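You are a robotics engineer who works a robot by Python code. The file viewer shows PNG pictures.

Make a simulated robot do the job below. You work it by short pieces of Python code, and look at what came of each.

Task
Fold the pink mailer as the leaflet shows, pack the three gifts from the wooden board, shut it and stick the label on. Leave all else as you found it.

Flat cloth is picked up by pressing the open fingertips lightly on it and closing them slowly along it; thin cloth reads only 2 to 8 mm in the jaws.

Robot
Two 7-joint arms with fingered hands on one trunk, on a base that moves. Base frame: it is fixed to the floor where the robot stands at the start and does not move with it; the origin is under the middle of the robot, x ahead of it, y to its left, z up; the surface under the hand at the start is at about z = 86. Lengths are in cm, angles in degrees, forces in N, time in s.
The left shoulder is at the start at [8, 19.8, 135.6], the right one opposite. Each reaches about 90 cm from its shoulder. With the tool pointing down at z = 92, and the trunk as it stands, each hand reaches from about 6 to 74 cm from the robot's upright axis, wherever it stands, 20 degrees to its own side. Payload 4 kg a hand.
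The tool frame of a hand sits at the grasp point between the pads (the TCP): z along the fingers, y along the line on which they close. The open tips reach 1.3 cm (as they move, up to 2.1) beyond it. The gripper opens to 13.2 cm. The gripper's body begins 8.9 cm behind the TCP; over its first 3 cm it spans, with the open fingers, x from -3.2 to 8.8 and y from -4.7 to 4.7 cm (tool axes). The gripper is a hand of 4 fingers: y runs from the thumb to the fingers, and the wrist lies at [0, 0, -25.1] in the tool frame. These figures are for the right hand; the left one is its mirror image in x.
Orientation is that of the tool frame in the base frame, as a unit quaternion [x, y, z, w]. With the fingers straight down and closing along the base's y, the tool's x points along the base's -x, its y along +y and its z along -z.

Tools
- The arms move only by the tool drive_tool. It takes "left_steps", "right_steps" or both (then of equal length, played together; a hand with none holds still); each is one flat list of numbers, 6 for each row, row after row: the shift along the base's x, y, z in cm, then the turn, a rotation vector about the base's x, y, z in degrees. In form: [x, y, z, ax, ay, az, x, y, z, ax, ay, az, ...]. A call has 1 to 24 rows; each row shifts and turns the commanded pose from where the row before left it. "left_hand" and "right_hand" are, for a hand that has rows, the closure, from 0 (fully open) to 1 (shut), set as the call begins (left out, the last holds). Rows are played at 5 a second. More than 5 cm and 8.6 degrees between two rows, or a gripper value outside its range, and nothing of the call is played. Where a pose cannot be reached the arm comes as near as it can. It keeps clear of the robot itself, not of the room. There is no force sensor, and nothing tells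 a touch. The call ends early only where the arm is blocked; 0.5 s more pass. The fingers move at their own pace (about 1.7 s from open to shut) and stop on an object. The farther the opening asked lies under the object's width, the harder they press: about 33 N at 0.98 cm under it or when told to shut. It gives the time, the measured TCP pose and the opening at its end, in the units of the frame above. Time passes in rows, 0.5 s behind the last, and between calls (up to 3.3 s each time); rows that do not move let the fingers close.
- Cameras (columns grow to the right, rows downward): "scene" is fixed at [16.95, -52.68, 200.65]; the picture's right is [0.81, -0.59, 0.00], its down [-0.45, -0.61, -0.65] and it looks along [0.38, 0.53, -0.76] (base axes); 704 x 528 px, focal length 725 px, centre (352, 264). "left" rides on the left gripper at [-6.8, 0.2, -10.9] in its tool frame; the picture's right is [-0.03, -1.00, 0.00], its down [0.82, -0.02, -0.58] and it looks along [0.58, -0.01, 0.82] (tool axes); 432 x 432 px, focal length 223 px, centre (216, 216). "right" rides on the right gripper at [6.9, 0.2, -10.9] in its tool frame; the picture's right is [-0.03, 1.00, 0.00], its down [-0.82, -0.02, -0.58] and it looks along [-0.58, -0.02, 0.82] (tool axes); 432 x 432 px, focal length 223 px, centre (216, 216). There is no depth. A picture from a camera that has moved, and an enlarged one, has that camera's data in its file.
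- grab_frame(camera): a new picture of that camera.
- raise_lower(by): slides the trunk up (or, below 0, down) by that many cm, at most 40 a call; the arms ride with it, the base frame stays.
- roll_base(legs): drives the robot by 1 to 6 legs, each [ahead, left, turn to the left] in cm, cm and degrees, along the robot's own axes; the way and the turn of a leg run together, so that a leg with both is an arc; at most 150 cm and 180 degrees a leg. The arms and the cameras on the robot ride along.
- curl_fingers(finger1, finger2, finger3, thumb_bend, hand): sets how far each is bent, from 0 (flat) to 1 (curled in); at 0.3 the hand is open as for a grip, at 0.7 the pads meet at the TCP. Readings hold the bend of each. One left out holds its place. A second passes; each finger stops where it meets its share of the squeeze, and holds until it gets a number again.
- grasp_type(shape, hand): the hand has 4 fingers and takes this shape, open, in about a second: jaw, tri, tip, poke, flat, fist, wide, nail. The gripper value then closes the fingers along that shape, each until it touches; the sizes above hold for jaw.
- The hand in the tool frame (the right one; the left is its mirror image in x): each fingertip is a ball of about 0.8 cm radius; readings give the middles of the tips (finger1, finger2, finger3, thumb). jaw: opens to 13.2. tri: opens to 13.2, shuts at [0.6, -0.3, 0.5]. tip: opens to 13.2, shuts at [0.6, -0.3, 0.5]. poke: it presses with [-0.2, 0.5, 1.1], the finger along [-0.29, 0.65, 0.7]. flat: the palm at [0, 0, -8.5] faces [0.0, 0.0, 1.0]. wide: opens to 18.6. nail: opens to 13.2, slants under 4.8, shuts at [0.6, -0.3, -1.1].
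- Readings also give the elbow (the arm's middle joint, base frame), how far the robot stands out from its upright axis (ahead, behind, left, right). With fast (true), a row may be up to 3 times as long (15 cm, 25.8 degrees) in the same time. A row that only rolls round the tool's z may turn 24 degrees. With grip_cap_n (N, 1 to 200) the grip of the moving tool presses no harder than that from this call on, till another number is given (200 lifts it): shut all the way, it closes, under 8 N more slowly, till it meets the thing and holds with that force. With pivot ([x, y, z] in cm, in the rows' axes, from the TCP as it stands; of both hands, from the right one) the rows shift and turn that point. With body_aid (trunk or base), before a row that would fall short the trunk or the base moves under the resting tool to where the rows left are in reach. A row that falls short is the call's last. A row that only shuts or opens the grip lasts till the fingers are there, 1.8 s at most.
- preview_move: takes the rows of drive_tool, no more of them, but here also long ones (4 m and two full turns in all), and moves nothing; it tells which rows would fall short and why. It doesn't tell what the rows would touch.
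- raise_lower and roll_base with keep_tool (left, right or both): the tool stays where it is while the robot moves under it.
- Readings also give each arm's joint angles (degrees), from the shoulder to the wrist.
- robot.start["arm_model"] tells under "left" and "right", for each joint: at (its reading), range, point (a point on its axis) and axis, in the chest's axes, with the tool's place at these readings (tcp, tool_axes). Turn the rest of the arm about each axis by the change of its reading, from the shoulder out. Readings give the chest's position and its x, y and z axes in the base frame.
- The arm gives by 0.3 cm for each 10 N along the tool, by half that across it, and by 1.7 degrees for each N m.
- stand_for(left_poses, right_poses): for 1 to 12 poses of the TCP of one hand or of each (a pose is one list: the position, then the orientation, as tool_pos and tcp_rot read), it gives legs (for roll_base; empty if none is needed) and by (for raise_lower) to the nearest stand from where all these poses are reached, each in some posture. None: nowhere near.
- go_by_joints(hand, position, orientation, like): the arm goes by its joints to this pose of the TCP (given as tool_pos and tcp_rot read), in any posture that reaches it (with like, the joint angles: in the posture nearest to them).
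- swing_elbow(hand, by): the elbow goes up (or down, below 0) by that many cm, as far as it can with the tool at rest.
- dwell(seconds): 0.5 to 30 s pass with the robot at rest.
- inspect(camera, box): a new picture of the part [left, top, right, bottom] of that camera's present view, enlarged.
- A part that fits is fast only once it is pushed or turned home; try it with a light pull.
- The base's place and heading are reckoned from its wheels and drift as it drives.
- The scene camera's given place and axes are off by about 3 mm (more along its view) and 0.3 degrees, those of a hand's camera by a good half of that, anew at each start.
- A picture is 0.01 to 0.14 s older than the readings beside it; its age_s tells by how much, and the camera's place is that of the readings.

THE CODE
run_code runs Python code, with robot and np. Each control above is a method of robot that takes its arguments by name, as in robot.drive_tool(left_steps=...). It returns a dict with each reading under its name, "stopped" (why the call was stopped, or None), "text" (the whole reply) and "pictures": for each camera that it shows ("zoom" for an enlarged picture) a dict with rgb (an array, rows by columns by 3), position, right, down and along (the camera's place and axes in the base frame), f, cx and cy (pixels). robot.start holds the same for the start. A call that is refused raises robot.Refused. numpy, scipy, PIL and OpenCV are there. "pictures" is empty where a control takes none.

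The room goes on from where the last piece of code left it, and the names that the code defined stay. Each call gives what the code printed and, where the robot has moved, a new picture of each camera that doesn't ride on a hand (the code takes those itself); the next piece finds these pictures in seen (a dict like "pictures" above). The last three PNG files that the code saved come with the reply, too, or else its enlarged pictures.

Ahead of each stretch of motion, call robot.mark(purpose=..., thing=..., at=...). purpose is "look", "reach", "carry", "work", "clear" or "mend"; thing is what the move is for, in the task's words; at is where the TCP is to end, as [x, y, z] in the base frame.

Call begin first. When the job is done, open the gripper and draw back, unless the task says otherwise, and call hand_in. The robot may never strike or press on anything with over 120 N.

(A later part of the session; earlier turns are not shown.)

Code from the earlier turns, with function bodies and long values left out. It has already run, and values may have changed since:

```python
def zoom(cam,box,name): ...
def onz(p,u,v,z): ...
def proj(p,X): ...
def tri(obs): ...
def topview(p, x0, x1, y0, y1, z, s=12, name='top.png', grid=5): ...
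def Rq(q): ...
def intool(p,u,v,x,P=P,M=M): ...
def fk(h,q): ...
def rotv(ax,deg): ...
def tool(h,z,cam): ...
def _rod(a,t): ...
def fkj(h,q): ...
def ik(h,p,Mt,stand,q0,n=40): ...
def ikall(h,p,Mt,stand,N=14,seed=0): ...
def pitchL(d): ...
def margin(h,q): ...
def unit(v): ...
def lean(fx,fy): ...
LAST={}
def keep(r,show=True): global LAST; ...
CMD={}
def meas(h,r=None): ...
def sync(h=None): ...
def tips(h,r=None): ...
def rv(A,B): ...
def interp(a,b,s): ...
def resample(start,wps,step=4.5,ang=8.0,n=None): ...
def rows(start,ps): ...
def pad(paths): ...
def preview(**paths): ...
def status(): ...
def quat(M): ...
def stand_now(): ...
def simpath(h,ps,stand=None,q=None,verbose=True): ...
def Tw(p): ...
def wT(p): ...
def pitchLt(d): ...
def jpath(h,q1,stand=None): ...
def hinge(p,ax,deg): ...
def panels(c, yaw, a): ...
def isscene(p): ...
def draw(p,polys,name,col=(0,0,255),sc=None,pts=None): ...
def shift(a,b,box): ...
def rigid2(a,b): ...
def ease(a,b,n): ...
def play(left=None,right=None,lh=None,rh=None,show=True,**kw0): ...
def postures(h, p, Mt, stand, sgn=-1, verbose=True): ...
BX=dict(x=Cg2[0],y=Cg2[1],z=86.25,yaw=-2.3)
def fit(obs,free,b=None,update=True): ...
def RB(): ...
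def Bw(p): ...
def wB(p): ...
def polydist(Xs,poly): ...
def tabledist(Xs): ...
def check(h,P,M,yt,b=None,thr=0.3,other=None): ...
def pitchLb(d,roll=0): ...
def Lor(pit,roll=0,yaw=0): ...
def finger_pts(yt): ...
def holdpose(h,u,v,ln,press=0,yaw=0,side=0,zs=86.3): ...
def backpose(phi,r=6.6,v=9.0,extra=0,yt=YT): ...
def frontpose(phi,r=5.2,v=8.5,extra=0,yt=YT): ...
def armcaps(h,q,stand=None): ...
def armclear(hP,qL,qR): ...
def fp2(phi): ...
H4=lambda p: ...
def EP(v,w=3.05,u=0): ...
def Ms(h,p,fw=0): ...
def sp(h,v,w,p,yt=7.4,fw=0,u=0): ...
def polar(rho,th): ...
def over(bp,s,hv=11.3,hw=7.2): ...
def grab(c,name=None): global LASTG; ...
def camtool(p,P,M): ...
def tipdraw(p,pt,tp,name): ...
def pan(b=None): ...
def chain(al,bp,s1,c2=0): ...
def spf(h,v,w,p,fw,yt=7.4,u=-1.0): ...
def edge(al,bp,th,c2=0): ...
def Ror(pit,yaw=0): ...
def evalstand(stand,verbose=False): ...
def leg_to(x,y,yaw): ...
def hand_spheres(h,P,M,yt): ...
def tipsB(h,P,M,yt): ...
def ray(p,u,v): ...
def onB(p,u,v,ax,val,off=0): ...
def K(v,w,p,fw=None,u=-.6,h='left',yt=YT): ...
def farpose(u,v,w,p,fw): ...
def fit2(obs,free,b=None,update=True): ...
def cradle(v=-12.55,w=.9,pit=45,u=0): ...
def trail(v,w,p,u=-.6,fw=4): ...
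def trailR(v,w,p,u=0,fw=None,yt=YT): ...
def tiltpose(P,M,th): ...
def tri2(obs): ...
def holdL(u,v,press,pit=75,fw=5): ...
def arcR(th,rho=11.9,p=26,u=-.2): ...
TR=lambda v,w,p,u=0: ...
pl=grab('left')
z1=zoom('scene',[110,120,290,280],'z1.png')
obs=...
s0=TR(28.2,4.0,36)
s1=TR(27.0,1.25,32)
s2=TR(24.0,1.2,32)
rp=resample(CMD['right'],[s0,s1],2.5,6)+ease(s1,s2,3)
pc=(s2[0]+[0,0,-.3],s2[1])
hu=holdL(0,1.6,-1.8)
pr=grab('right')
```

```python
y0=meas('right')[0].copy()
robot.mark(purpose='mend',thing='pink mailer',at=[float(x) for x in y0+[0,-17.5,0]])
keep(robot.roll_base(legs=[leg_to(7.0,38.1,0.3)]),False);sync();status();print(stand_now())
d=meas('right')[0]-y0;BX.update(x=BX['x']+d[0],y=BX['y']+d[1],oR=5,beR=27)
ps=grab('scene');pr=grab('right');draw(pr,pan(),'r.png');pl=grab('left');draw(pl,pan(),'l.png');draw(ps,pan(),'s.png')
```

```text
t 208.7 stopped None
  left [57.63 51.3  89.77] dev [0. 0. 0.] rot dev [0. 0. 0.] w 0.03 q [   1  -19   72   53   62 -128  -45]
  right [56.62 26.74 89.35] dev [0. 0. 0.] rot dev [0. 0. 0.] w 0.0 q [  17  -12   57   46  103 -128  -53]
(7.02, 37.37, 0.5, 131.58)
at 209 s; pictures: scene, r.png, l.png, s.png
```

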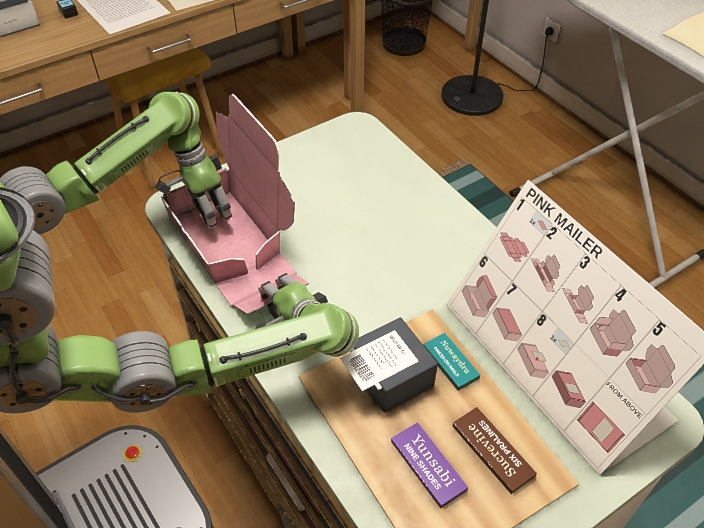

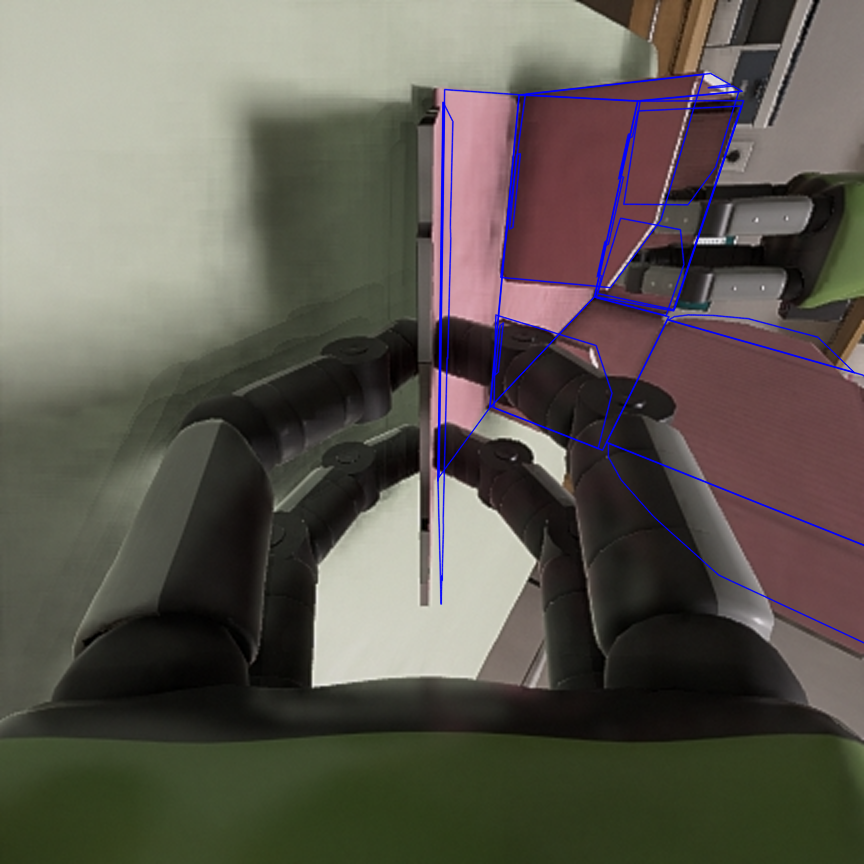

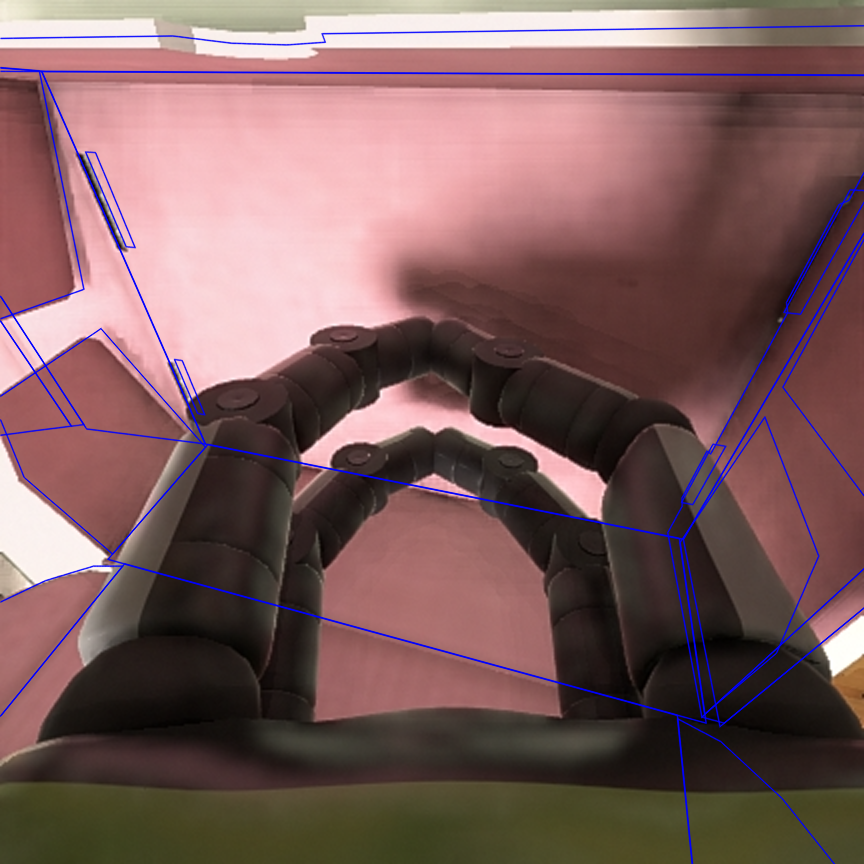

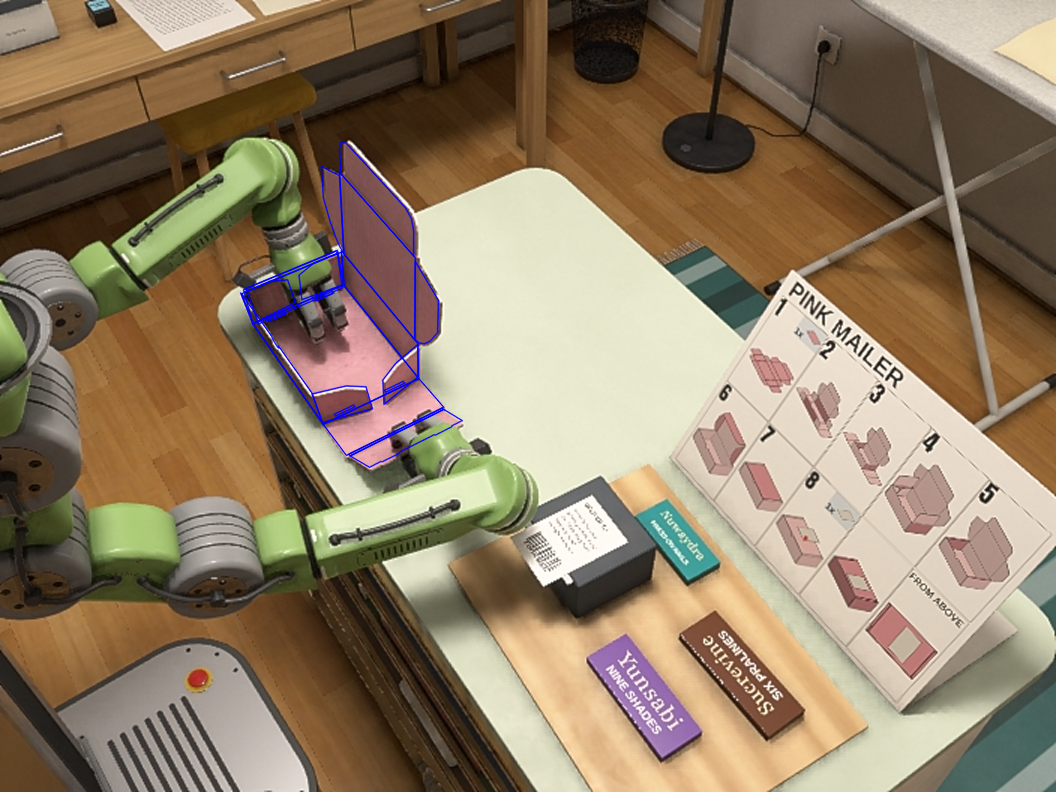

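```python
BX.update(y=BX['y']-.1,yaw=-2.2)
h1=holdL(0,1.8,0);h2=holdL(0,1.8,1.15)
robot.mark(purpose='work',thing='right side wall of the pink mailer',at=[float(x) for x in TR(12.35,5.8,90)[0]])
play(left=[interp(CMD['left'],h1,.6),h1,interp(h1,h2,.5),h2],show=False)
play(right=[TR(23.9,1.3,32)]*2,rh=0.828,show=False)
print(LAST['right_fingertips'])
wp=[TR(22,1.25,42),TR(20.3,1.25,53),TR(18.8,1.25,62),TR(17.6,1.3,67),TR(16.7,1.9,75)]
rp=resample(CMD['right'],wp,1.0,6)
play(right=rp)
print(LAST['right_fingertips'],wB(tips('right')),wB(tips('left')))
BX.update(oR=30,beR=35,efR=98,ebR=98)
pr=grab('right');draw(pr,pan(),'r.png');pl=grab('left');draw(pl,pan(),'l.png');z1=zoom('scene',[160,160,340,330],'z1.png')
```

```text
[[1.73, 2.4, 0.48], [-1.86, 2.41, 0.56], [-1.77, -2.42, 0.57], [1.77, -2.28, 0.47]]
t 213.4 stopped None
  left [57.72 51.79 87.68] dev [0.14 0.29 0.95] rot dev [-0.19  0.3  -0.2 ] w 0.03 q [   1  -17   69   53   59 -124  -48]
  right [56.92 35.04 89.57] dev [-0.01 -0.03  0.32] rot dev [-0.23 -0.38 -0.09] w 3.21 q [ -15  -14   66   56   57 -124  -26]
[[1.73, 2.4, 0.48], [-1.86, 2.41, 0.56], [-1.8, -2.35, 0.52], [1.78, -2.49, 0.61]] [[ -1.8  -12.12   3.37]
 [  1.79 -12.09   3.5 ]
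 [  1.79 -16.7    2.32]
 [ -1.78 -16.81   1.99]] [[-1.66  1.49  1.11]
 [ 1.84  1.64  1.28]
 [ 1.9   2.55  1.05]
 [-1.85  2.4   1.03]]
at 213 s; pictures: scene, r.png, l.png, z1.png
```

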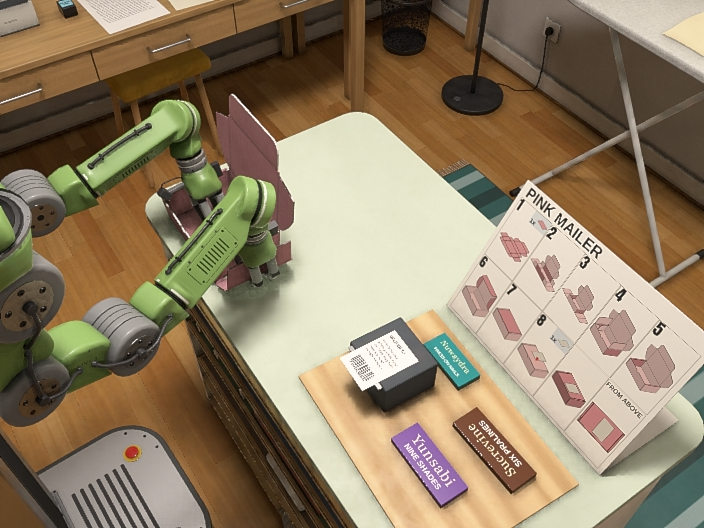

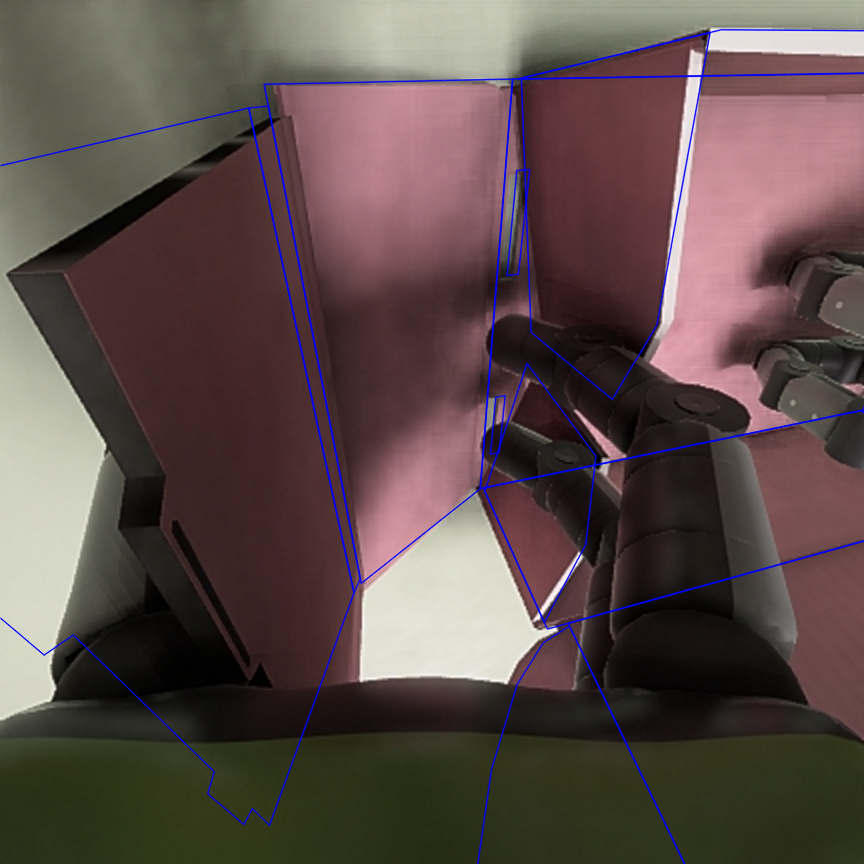

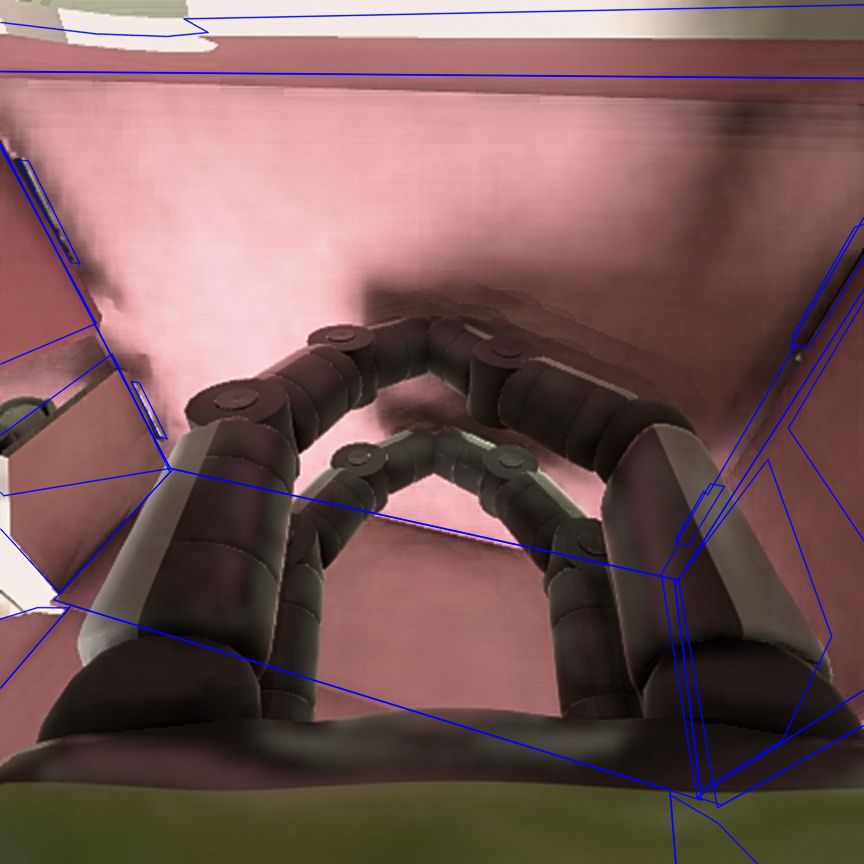

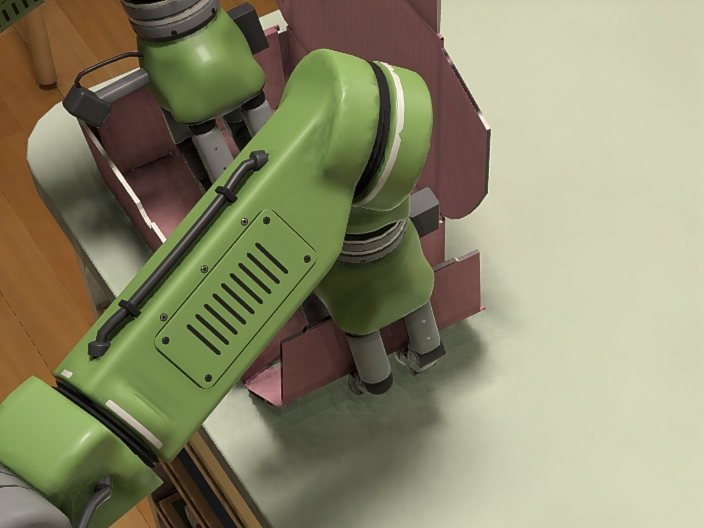

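```python
wp=[TR(16.25,3.7,84,-.15),TR(14.8,5.05,90,-.2),TR(13.35,5.65,90,-.2),TR(12.3,5.8,90,-.2)]
rp=resample(CMD['right'],wp,1.0,5)
play(right=rp+[rp[-1]])
print(LAST['right_fingertips'],wB(tips('right')),wB(tips('left')))
BX.update(oR=90,beR=25,efR=90,ebR=90)
pr=grab('right');draw(pr,pan(),'r.png');pl=grab('left');draw(pl,pan(),'l.png');z1=zoom('scene',[160,160,340,330],'z1.png')
```

```text
t 215.3 stopped None
  left [57.72 51.8  87.68] dev [0.14 0.3  0.95] rot dev [-0.31  0.43 -0.1 ] w 0.03 q [   1  -17   69   53   59 -124  -48]
  right [56.8  39.75 92.81] dev [-0.14  0.07  0.26] rot dev [-0.29  0.14  0.13] w 3.31 q [ -28   -3   70   43   49 -136   -9]
[[1.73, 2.4, 0.48], [-1.86, 2.41, 0.56], [-1.81, -2.33, 0.43], [1.86, -2.43, 0.55]] [[ -2.08  -7.47   5.98]
 [  1.51  -7.45   6.08]
 [  1.47 -12.19   6.23]
 [ -2.19 -12.3    5.93]] [[-1.66  1.5   1.11]
 [ 1.84  1.65  1.28]
 [ 1.9   2.57  1.04]
 [-1.85  2.4   1.04]]
at 215 s; pictures: scene, r.png, l.png, z1.png
```

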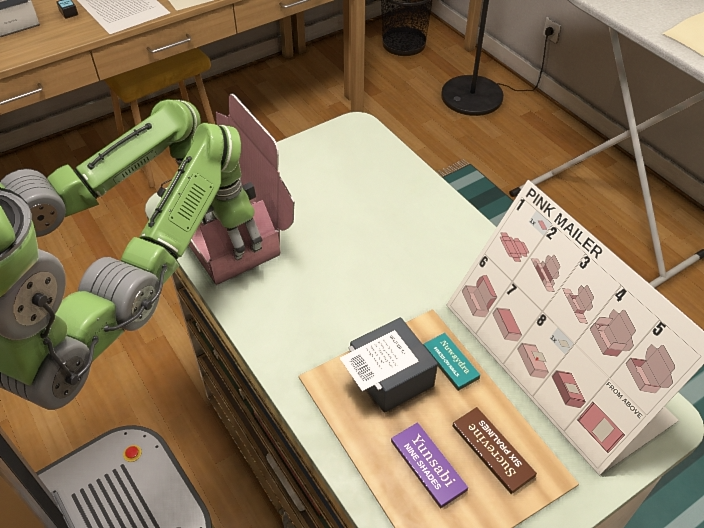

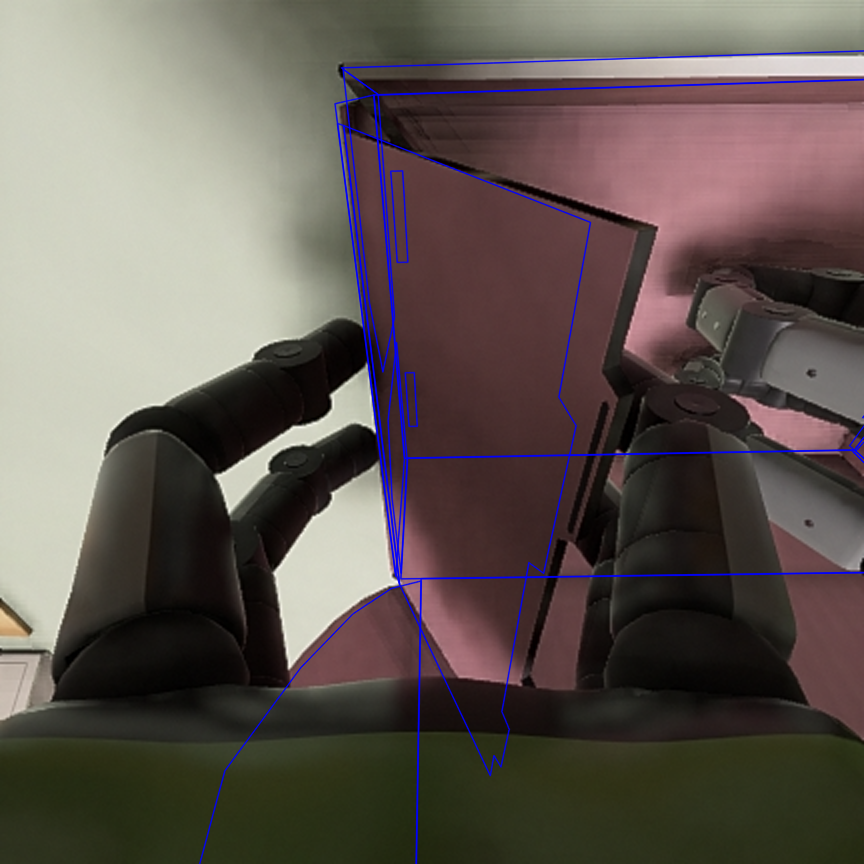

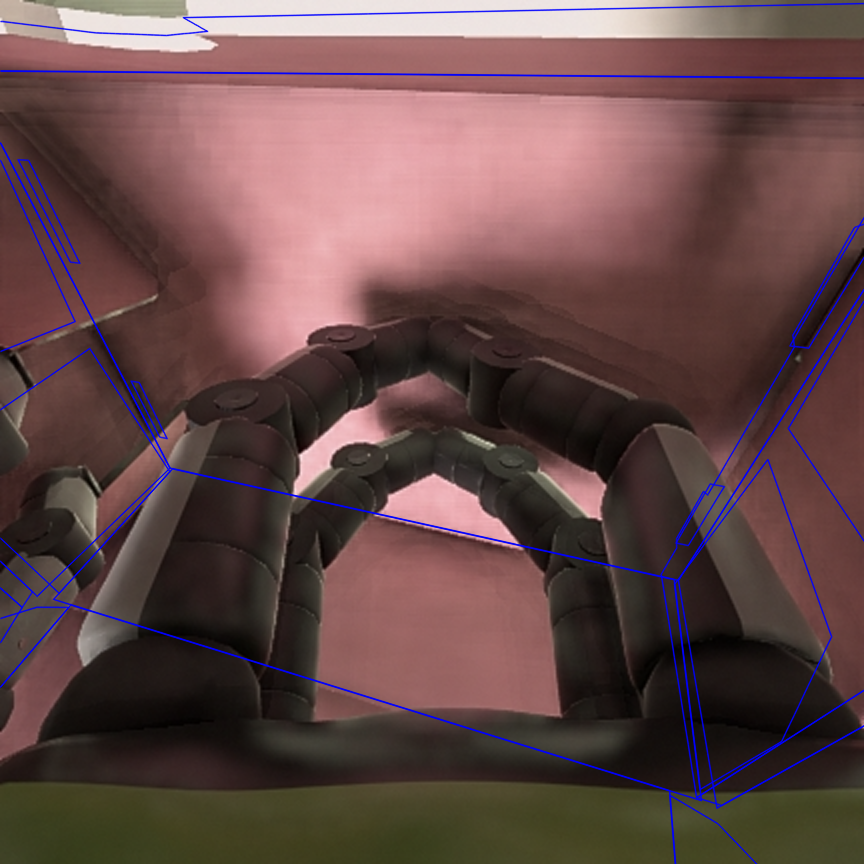

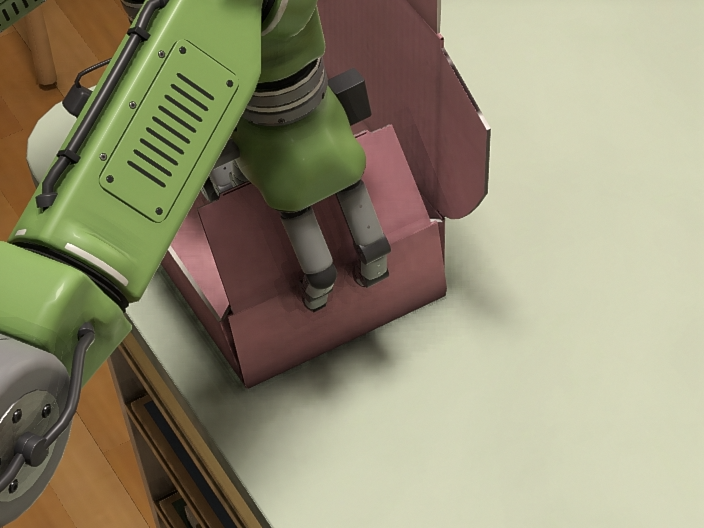

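```python
KR=lambda v,w,p,u=-.3: K(v,w,p,h='right',u=u,yt=2.4,fw=4*np.sin(np.radians(p)))
wp=[TR(12.9,7.5,88,-.3),TR(16.5,9.3,75,-.3),TR(20.5,11.3,58,-.3),TR(24.8,11.6,45,-.3),KR(23,13.4,43)]
rp=resample(CMD['right'],wp,2.2,7)
robot.mark(purpose='reach',thing='right inner wall of the pink mailer',at=[float(x) for x in KR(20,8,40)[0]])
play(right=rp)
BX.update(oR=40,beR=28,efR=84,ebR=84)
pr=grab('right');draw(pr,pan(),'r.png');pl=grab('left');draw(pl,pan(),'l.png');z1=zoom('scene',[160,160,340,330],'z1.png')
```

```text
t 217.6 stopped None
  left [57.72 51.79 87.68] dev [0.14 0.29 0.95] rot dev [-0.31  0.43 -0.1 ] w 0.03 q [   1  -17   69   53   60 -125  -48]
  right [56.19 24.52 98.56] dev [-0.16 -0.09  0.32] rot dev [-0.03 -0.1   0.09] w 3.29 q [  16  -20   81   46  104 -140  -35]
at 218 s; pictures: scene, r.png, l.png, z1.png
```

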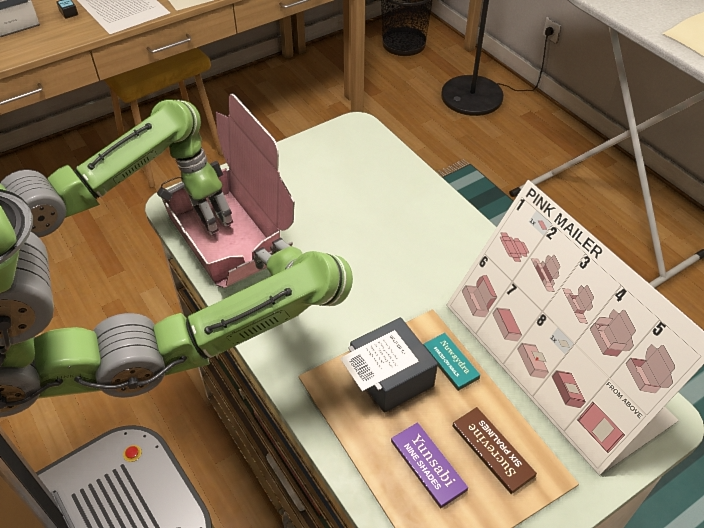

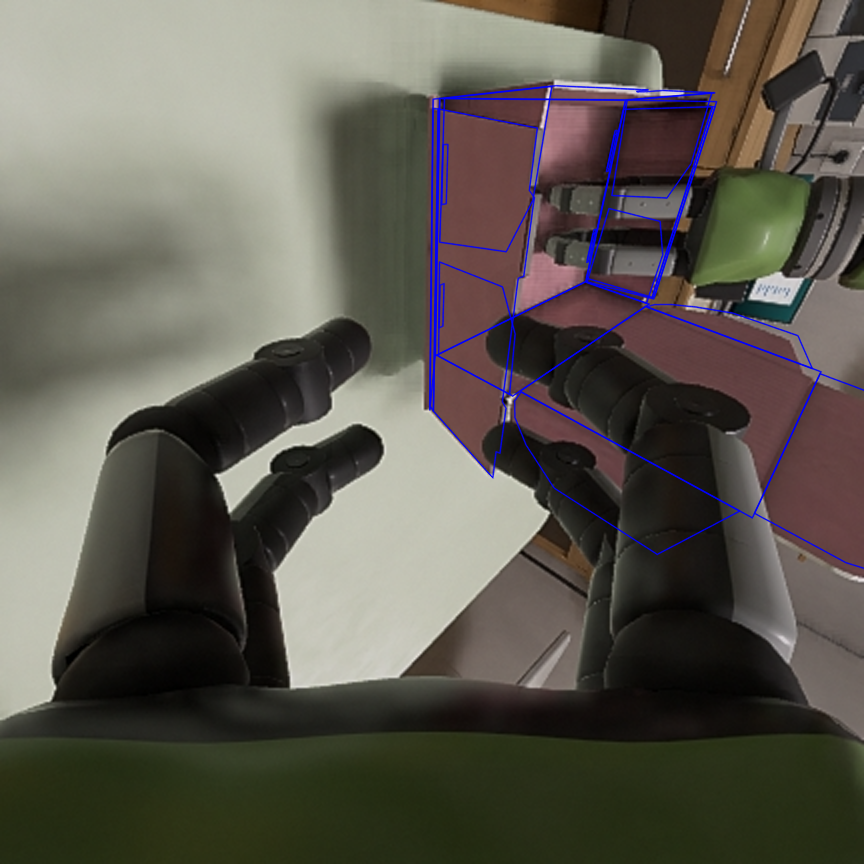

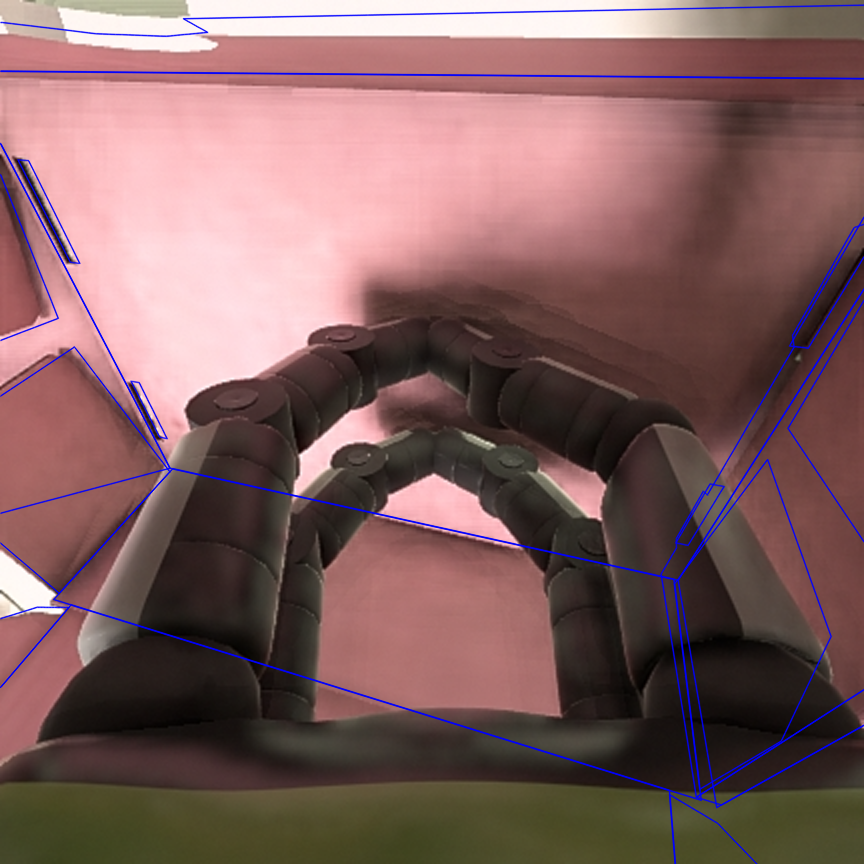

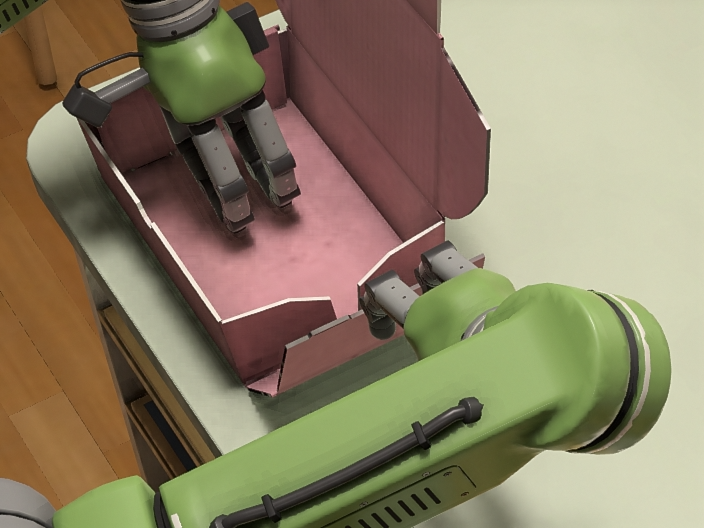

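```python
wp=[KR(22.4,9.6,41),KR(19.9,8.3,40),KR(17.6,9.0,40),KR(14.8,10.0,42)]
rp=resample(CMD['right'],wp[:2],2.4,6)+resample(wp[1],wp[2:],1.6,6)
robot.mark(purpose='work',thing='right inner wall of the pink mailer',at=[float(x) for x in KR(7.5,2.9,90)[0]])
play(right=rp)
BX.update(oR=58,beR=44,c2R=15,efR=87,ebR=87)
pr=grab('right');draw(pr,pan(),'r.png');z1=zoom('scene',[160,160,340,330],'z1.png')
```

```text
t 219.3 stopped None
  left [57.72 51.79 87.68] dev [0.14 0.29 0.95] rot dev [-0.31  0.43 -0.1 ] w 0.03 q [   1  -17   69   53   60 -125  -47]
  right [56.56 33.04 95.07] dev [-0.11  0.21  0.27] rot dev [-0.15  0.06 -0.1 ] w 3.24 q [   5  -21   72   52   92 -123  -40]
at 219 s; pictures: scene, r.png, z1.png
```

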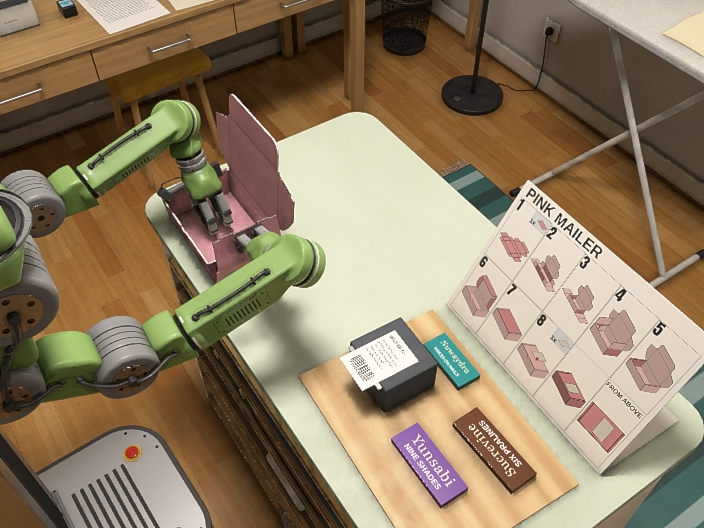

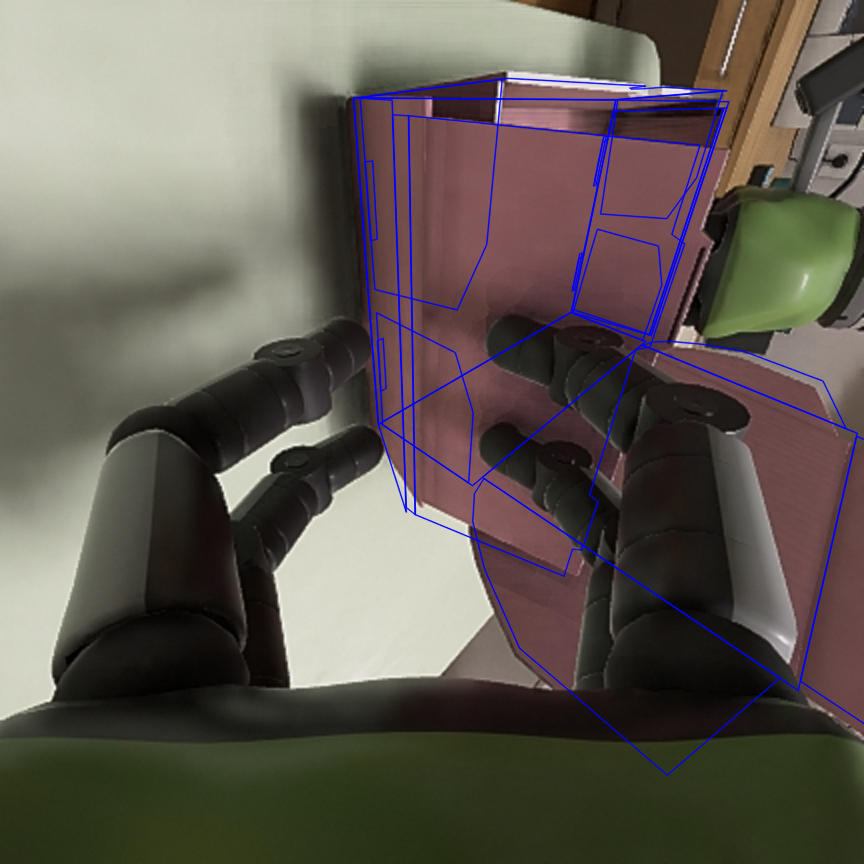

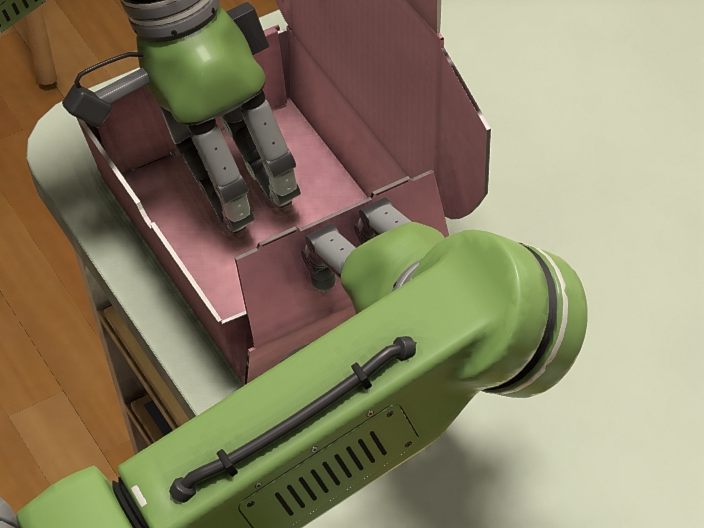

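```python
wp=[KR(11.95,10.5,45),KR(9.2,10.0,49),KR(8.2,9.05,60),KR(7.85,8.0,70),KR(7.65,6.65,82),KR(7.6,4.85,90)]
rp=resample(CMD['right'],wp[:2],1.6,6)+resample(wp[1],wp[2:],1.2,5.5)
for a in rp[4::2]: print(check('right',*a,2.4,thr=-5,other=('left',*meas('left'),.5)),np.round(np.min(np.linalg.norm(hand_spheres('right',*a,2.4)[1][:,None]-hand_spheres('left',*meas('left'),.7)[1][None],axis=2)-hand_spheres('right',*a,2.4)[2][:,None]-hand_spheres('left',*meas('left'),.7)[2][None]),1))
play(right=rp)
print(LAST['right_fingertips'],wB(tips('right')))
BX.update(oR=90,beR=130,c2R=50,efR=90,ebR=90)
pr=grab('right');draw(pr,pan(),'r.png');pl=grab('left');draw(pl,pan(),'l.png');z1=zoom('scene',[160,160,340,330],'z1.png')
```

```text
6.8
 5.9
 5.0
 3.9
t 222.2 stopped None
  left [57.72 51.8  87.68] dev [0.14 0.3  0.95] rot dev [-0.31  0.31 -0.09] w 0.03 q [   1  -17   69   53   60 -125  -47]
  right [56.78 39.51 92.08] dev [-0.05 -0.1   0.48] rot dev [-0.16 -0.12  0.24] w 3.27 q [ -29   -6   72   41   46 -132  -11]
[[1.85, 2.61, 0.54], [-1.86, 2.44, 0.5], [-1.78, -2.51, 0.63], [1.8, -2.46, 0.59]] [[ -2.2   -7.5    5.15]
 [  1.5   -7.65   5.46]
 [  1.45 -12.6    5.34]
 [ -2.12 -12.57   5.12]]
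at 222 s; pictures: scene, r.png, l.png, z1.png
```

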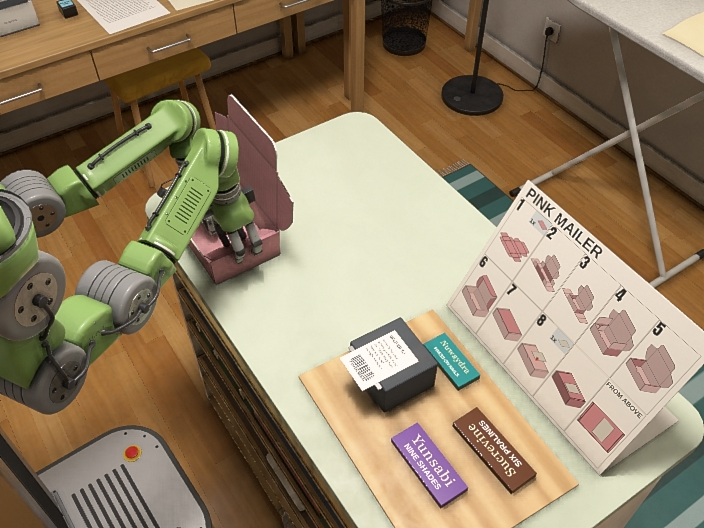

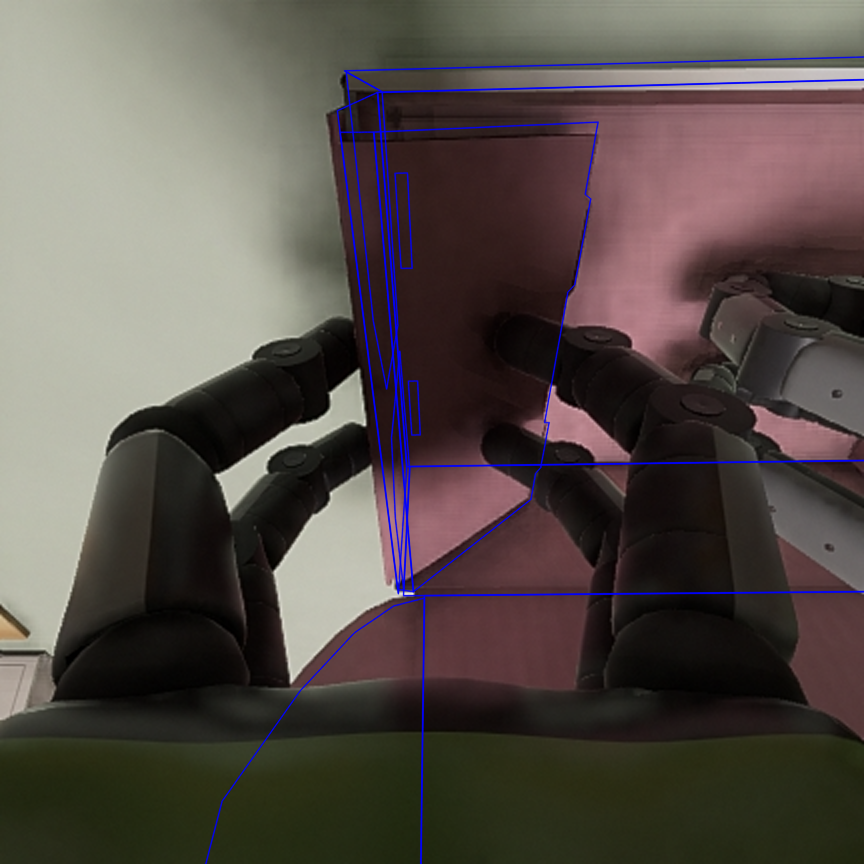

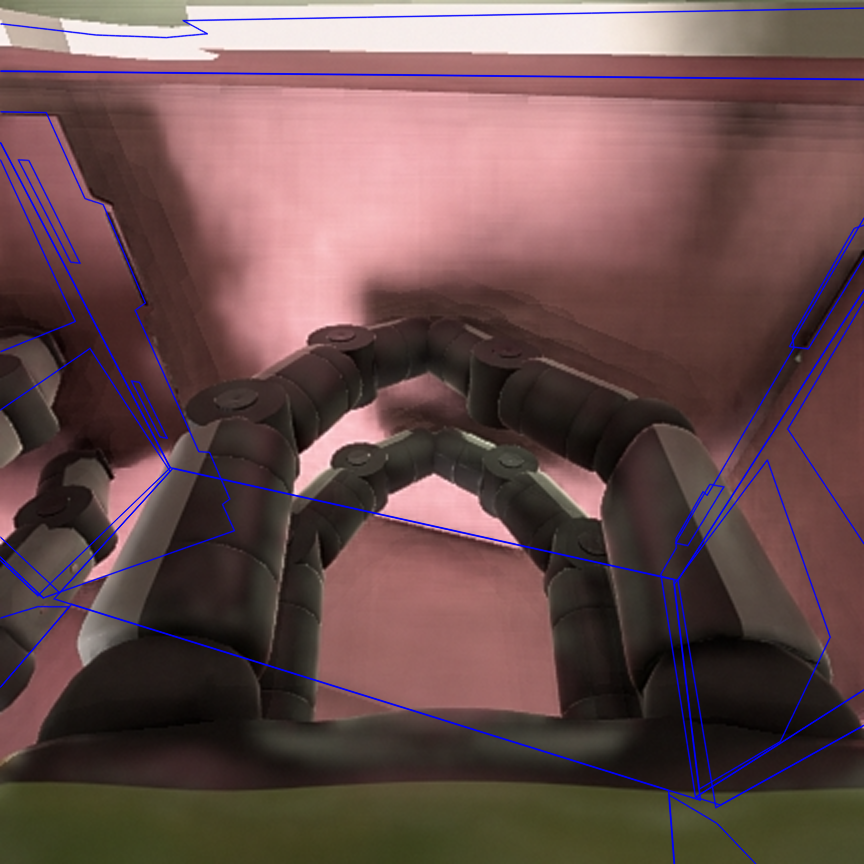

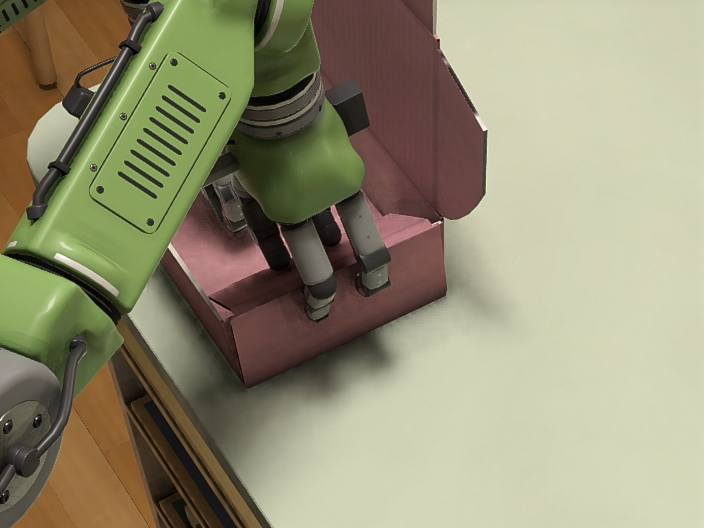

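```python
k8=KR(7.6,2.7,90,-.1)
play(right=resample(CMD['right'],[k8],n=3),show=False)
pinR=(Bw([-.15,-11.1,3.15]),k8[1])
play(right=[interp(k8,pinR,.8)]+[pinR]*6,rh=1.0)
print(LAST['right_fingertips'],wB(tips('right')))
BX.update(oR=90,beR=178,c2R=88)
pr=grab('right');draw(pr,pan(),'r.png');z2=zoom('left',[0,40,130,260],'z2.png')
```

```text
t 225.2 stopped None
  left [57.73 51.8  87.67] dev [0.15 0.3  0.94] rot dev [-0.42  0.43 -0.11] w 0.03 q [   1  -17   69   53   60 -125  -47]
  right [56.8  38.38 89.19] dev [-0.17 -0.12 -0.21] rot dev [-0.27  0.11  0.24] w 1.97 q [ -27   -7   69   43   43 -127  -15]
[[1.85, 1.21, 0.31], [-1.83, 1.07, 0.16], [-1.8, -1.34, 0.27], [1.8, -1.33, 0.27]] [[ -2.15 -10.03   2.5 ]
 [  1.52 -10.15   2.9 ]
 [  1.5  -12.56   2.8 ]
 [ -2.09 -12.57   2.55]]
at 225 s; pictures: scene, r.png, z2.png
```

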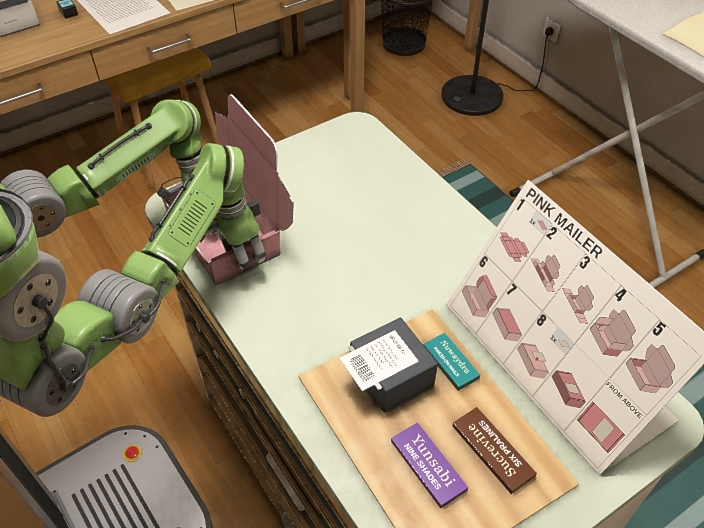

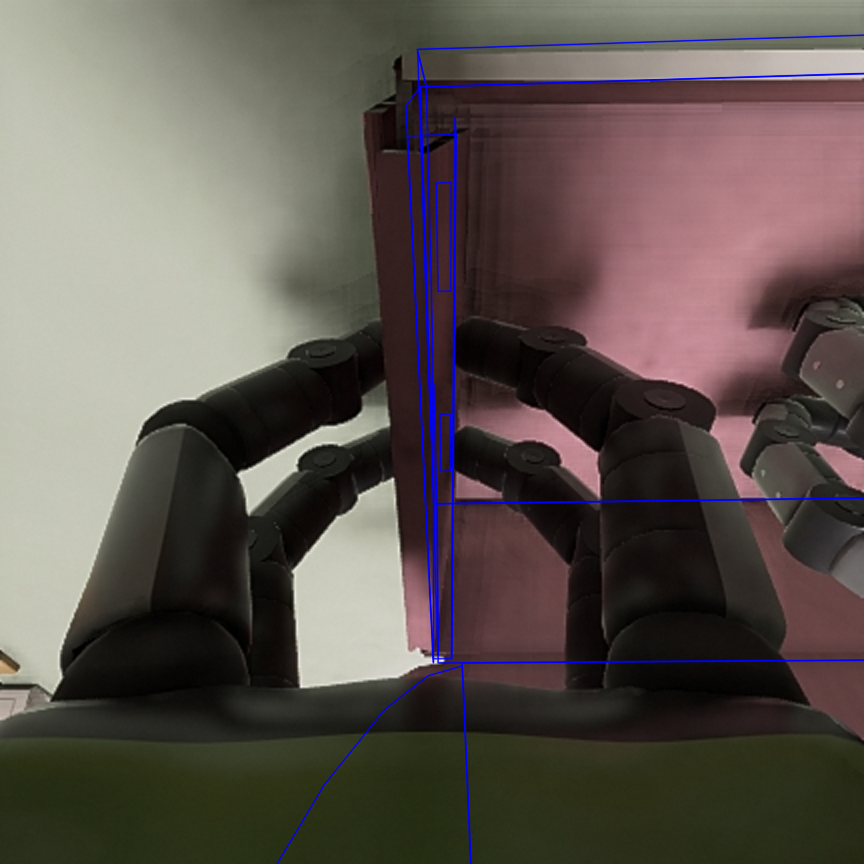

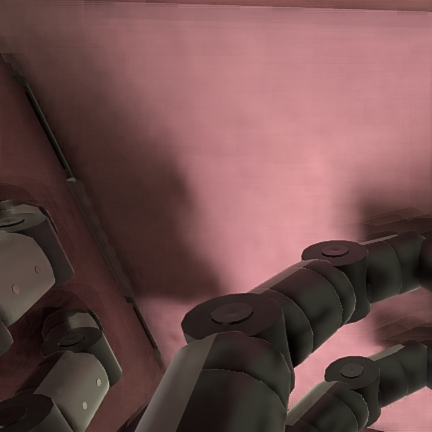

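```python
keep(robot.dwell(seconds=0.7),False);status();print(LAST['right_fingertips'])
z2=zoom('left',[0,50,100,220],'z2.png')
pr=grab('right');draw(pr,pan(),'r.png')
```

```text
t 226.0 stopped None
  left [57.73 51.8  87.67] dev [0.15 0.3  0.94] rot dev [-0.31  0.31 -0.09] w 0.03 q [   1  -17   69   53   60 -125  -47]
  right [56.95 38.27 89.43] dev [-0.02 -0.23  0.03] rot dev [-0.39  0.11  0.24] w 1.54 q [ -27   -7   69   43   43 -128  -15]
[[1.78, 0.91, 0.22], [-1.8, 0.83, 0.21], [-1.79, -1.05, 0.31], [1.81, -1.13, 0.36]]
at 226 s; pictures: scene, z2.png, r.png
```

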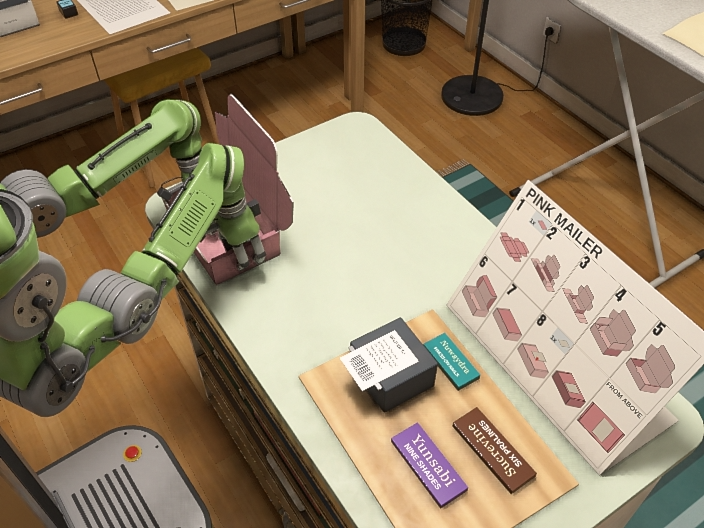

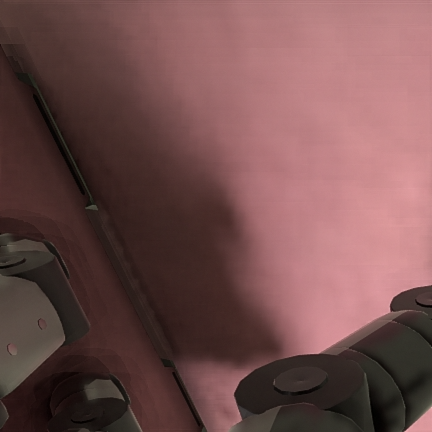

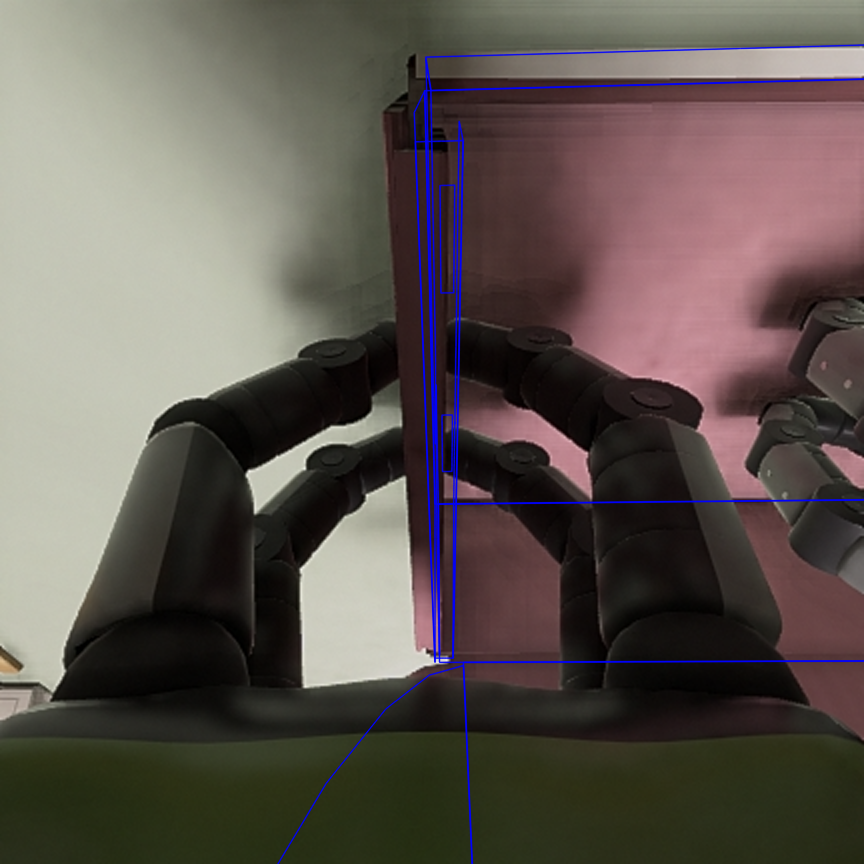

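```python
pR2=(Bw([-.15,-11.2,2.25]),k8[1]);pR3=(Bw([-.15,-11.3,3.3]),k8[1])
play(right=[interp(pinR,pR2,s) for s in (.35,.7,1,1)])
z2=zoom('left',[0,50,100,220],'z2.png')
play(right=[pR2,interp(pR2,pR3,.5),pR3,pR3],rh=0.84)
print(LAST['right_fingertips'])
z3=zoom('left',[0,50,100,220],'z3.png')
pr=grab('right');draw(pr,pan(),'r.png')
```

```text
t 227.3 stopped None
  left [57.71 51.8  87.69] dev [0.13 0.3  0.96] rot dev [-0.2   0.08 -0.05] w 0.03 q [   1  -17   69   53   59 -125  -48]
  right [56.91 38.27 89.35] dev [-0.06 -0.13  0.85] rot dev [-0.17 -0.24  0.24] w 1.56 q [ -27   -7   68   43   43 -127  -16]
t 229.2 stopped None
  left [57.72 51.81 87.67] dev [0.14 0.31 0.94] rot dev [-0.43  0.33  0.02] w 0.03 q [   1  -17   69   53   60 -125  -47]
  right [56.9  38.44 89.84] dev [-0.06  0.14  0.29] rot dev [-0.17 -0.01  0.36] w 3.03 q [ -27   -7   70   43   43 -128  -15]
[[1.85, 2.27, 0.49], [-1.76, 2.23, 0.52], [-1.81, -2.23, 0.5], [1.84, -2.3, 0.45]]
at 229 s; pictures: scene, z2.png, z3.png, r.png
```

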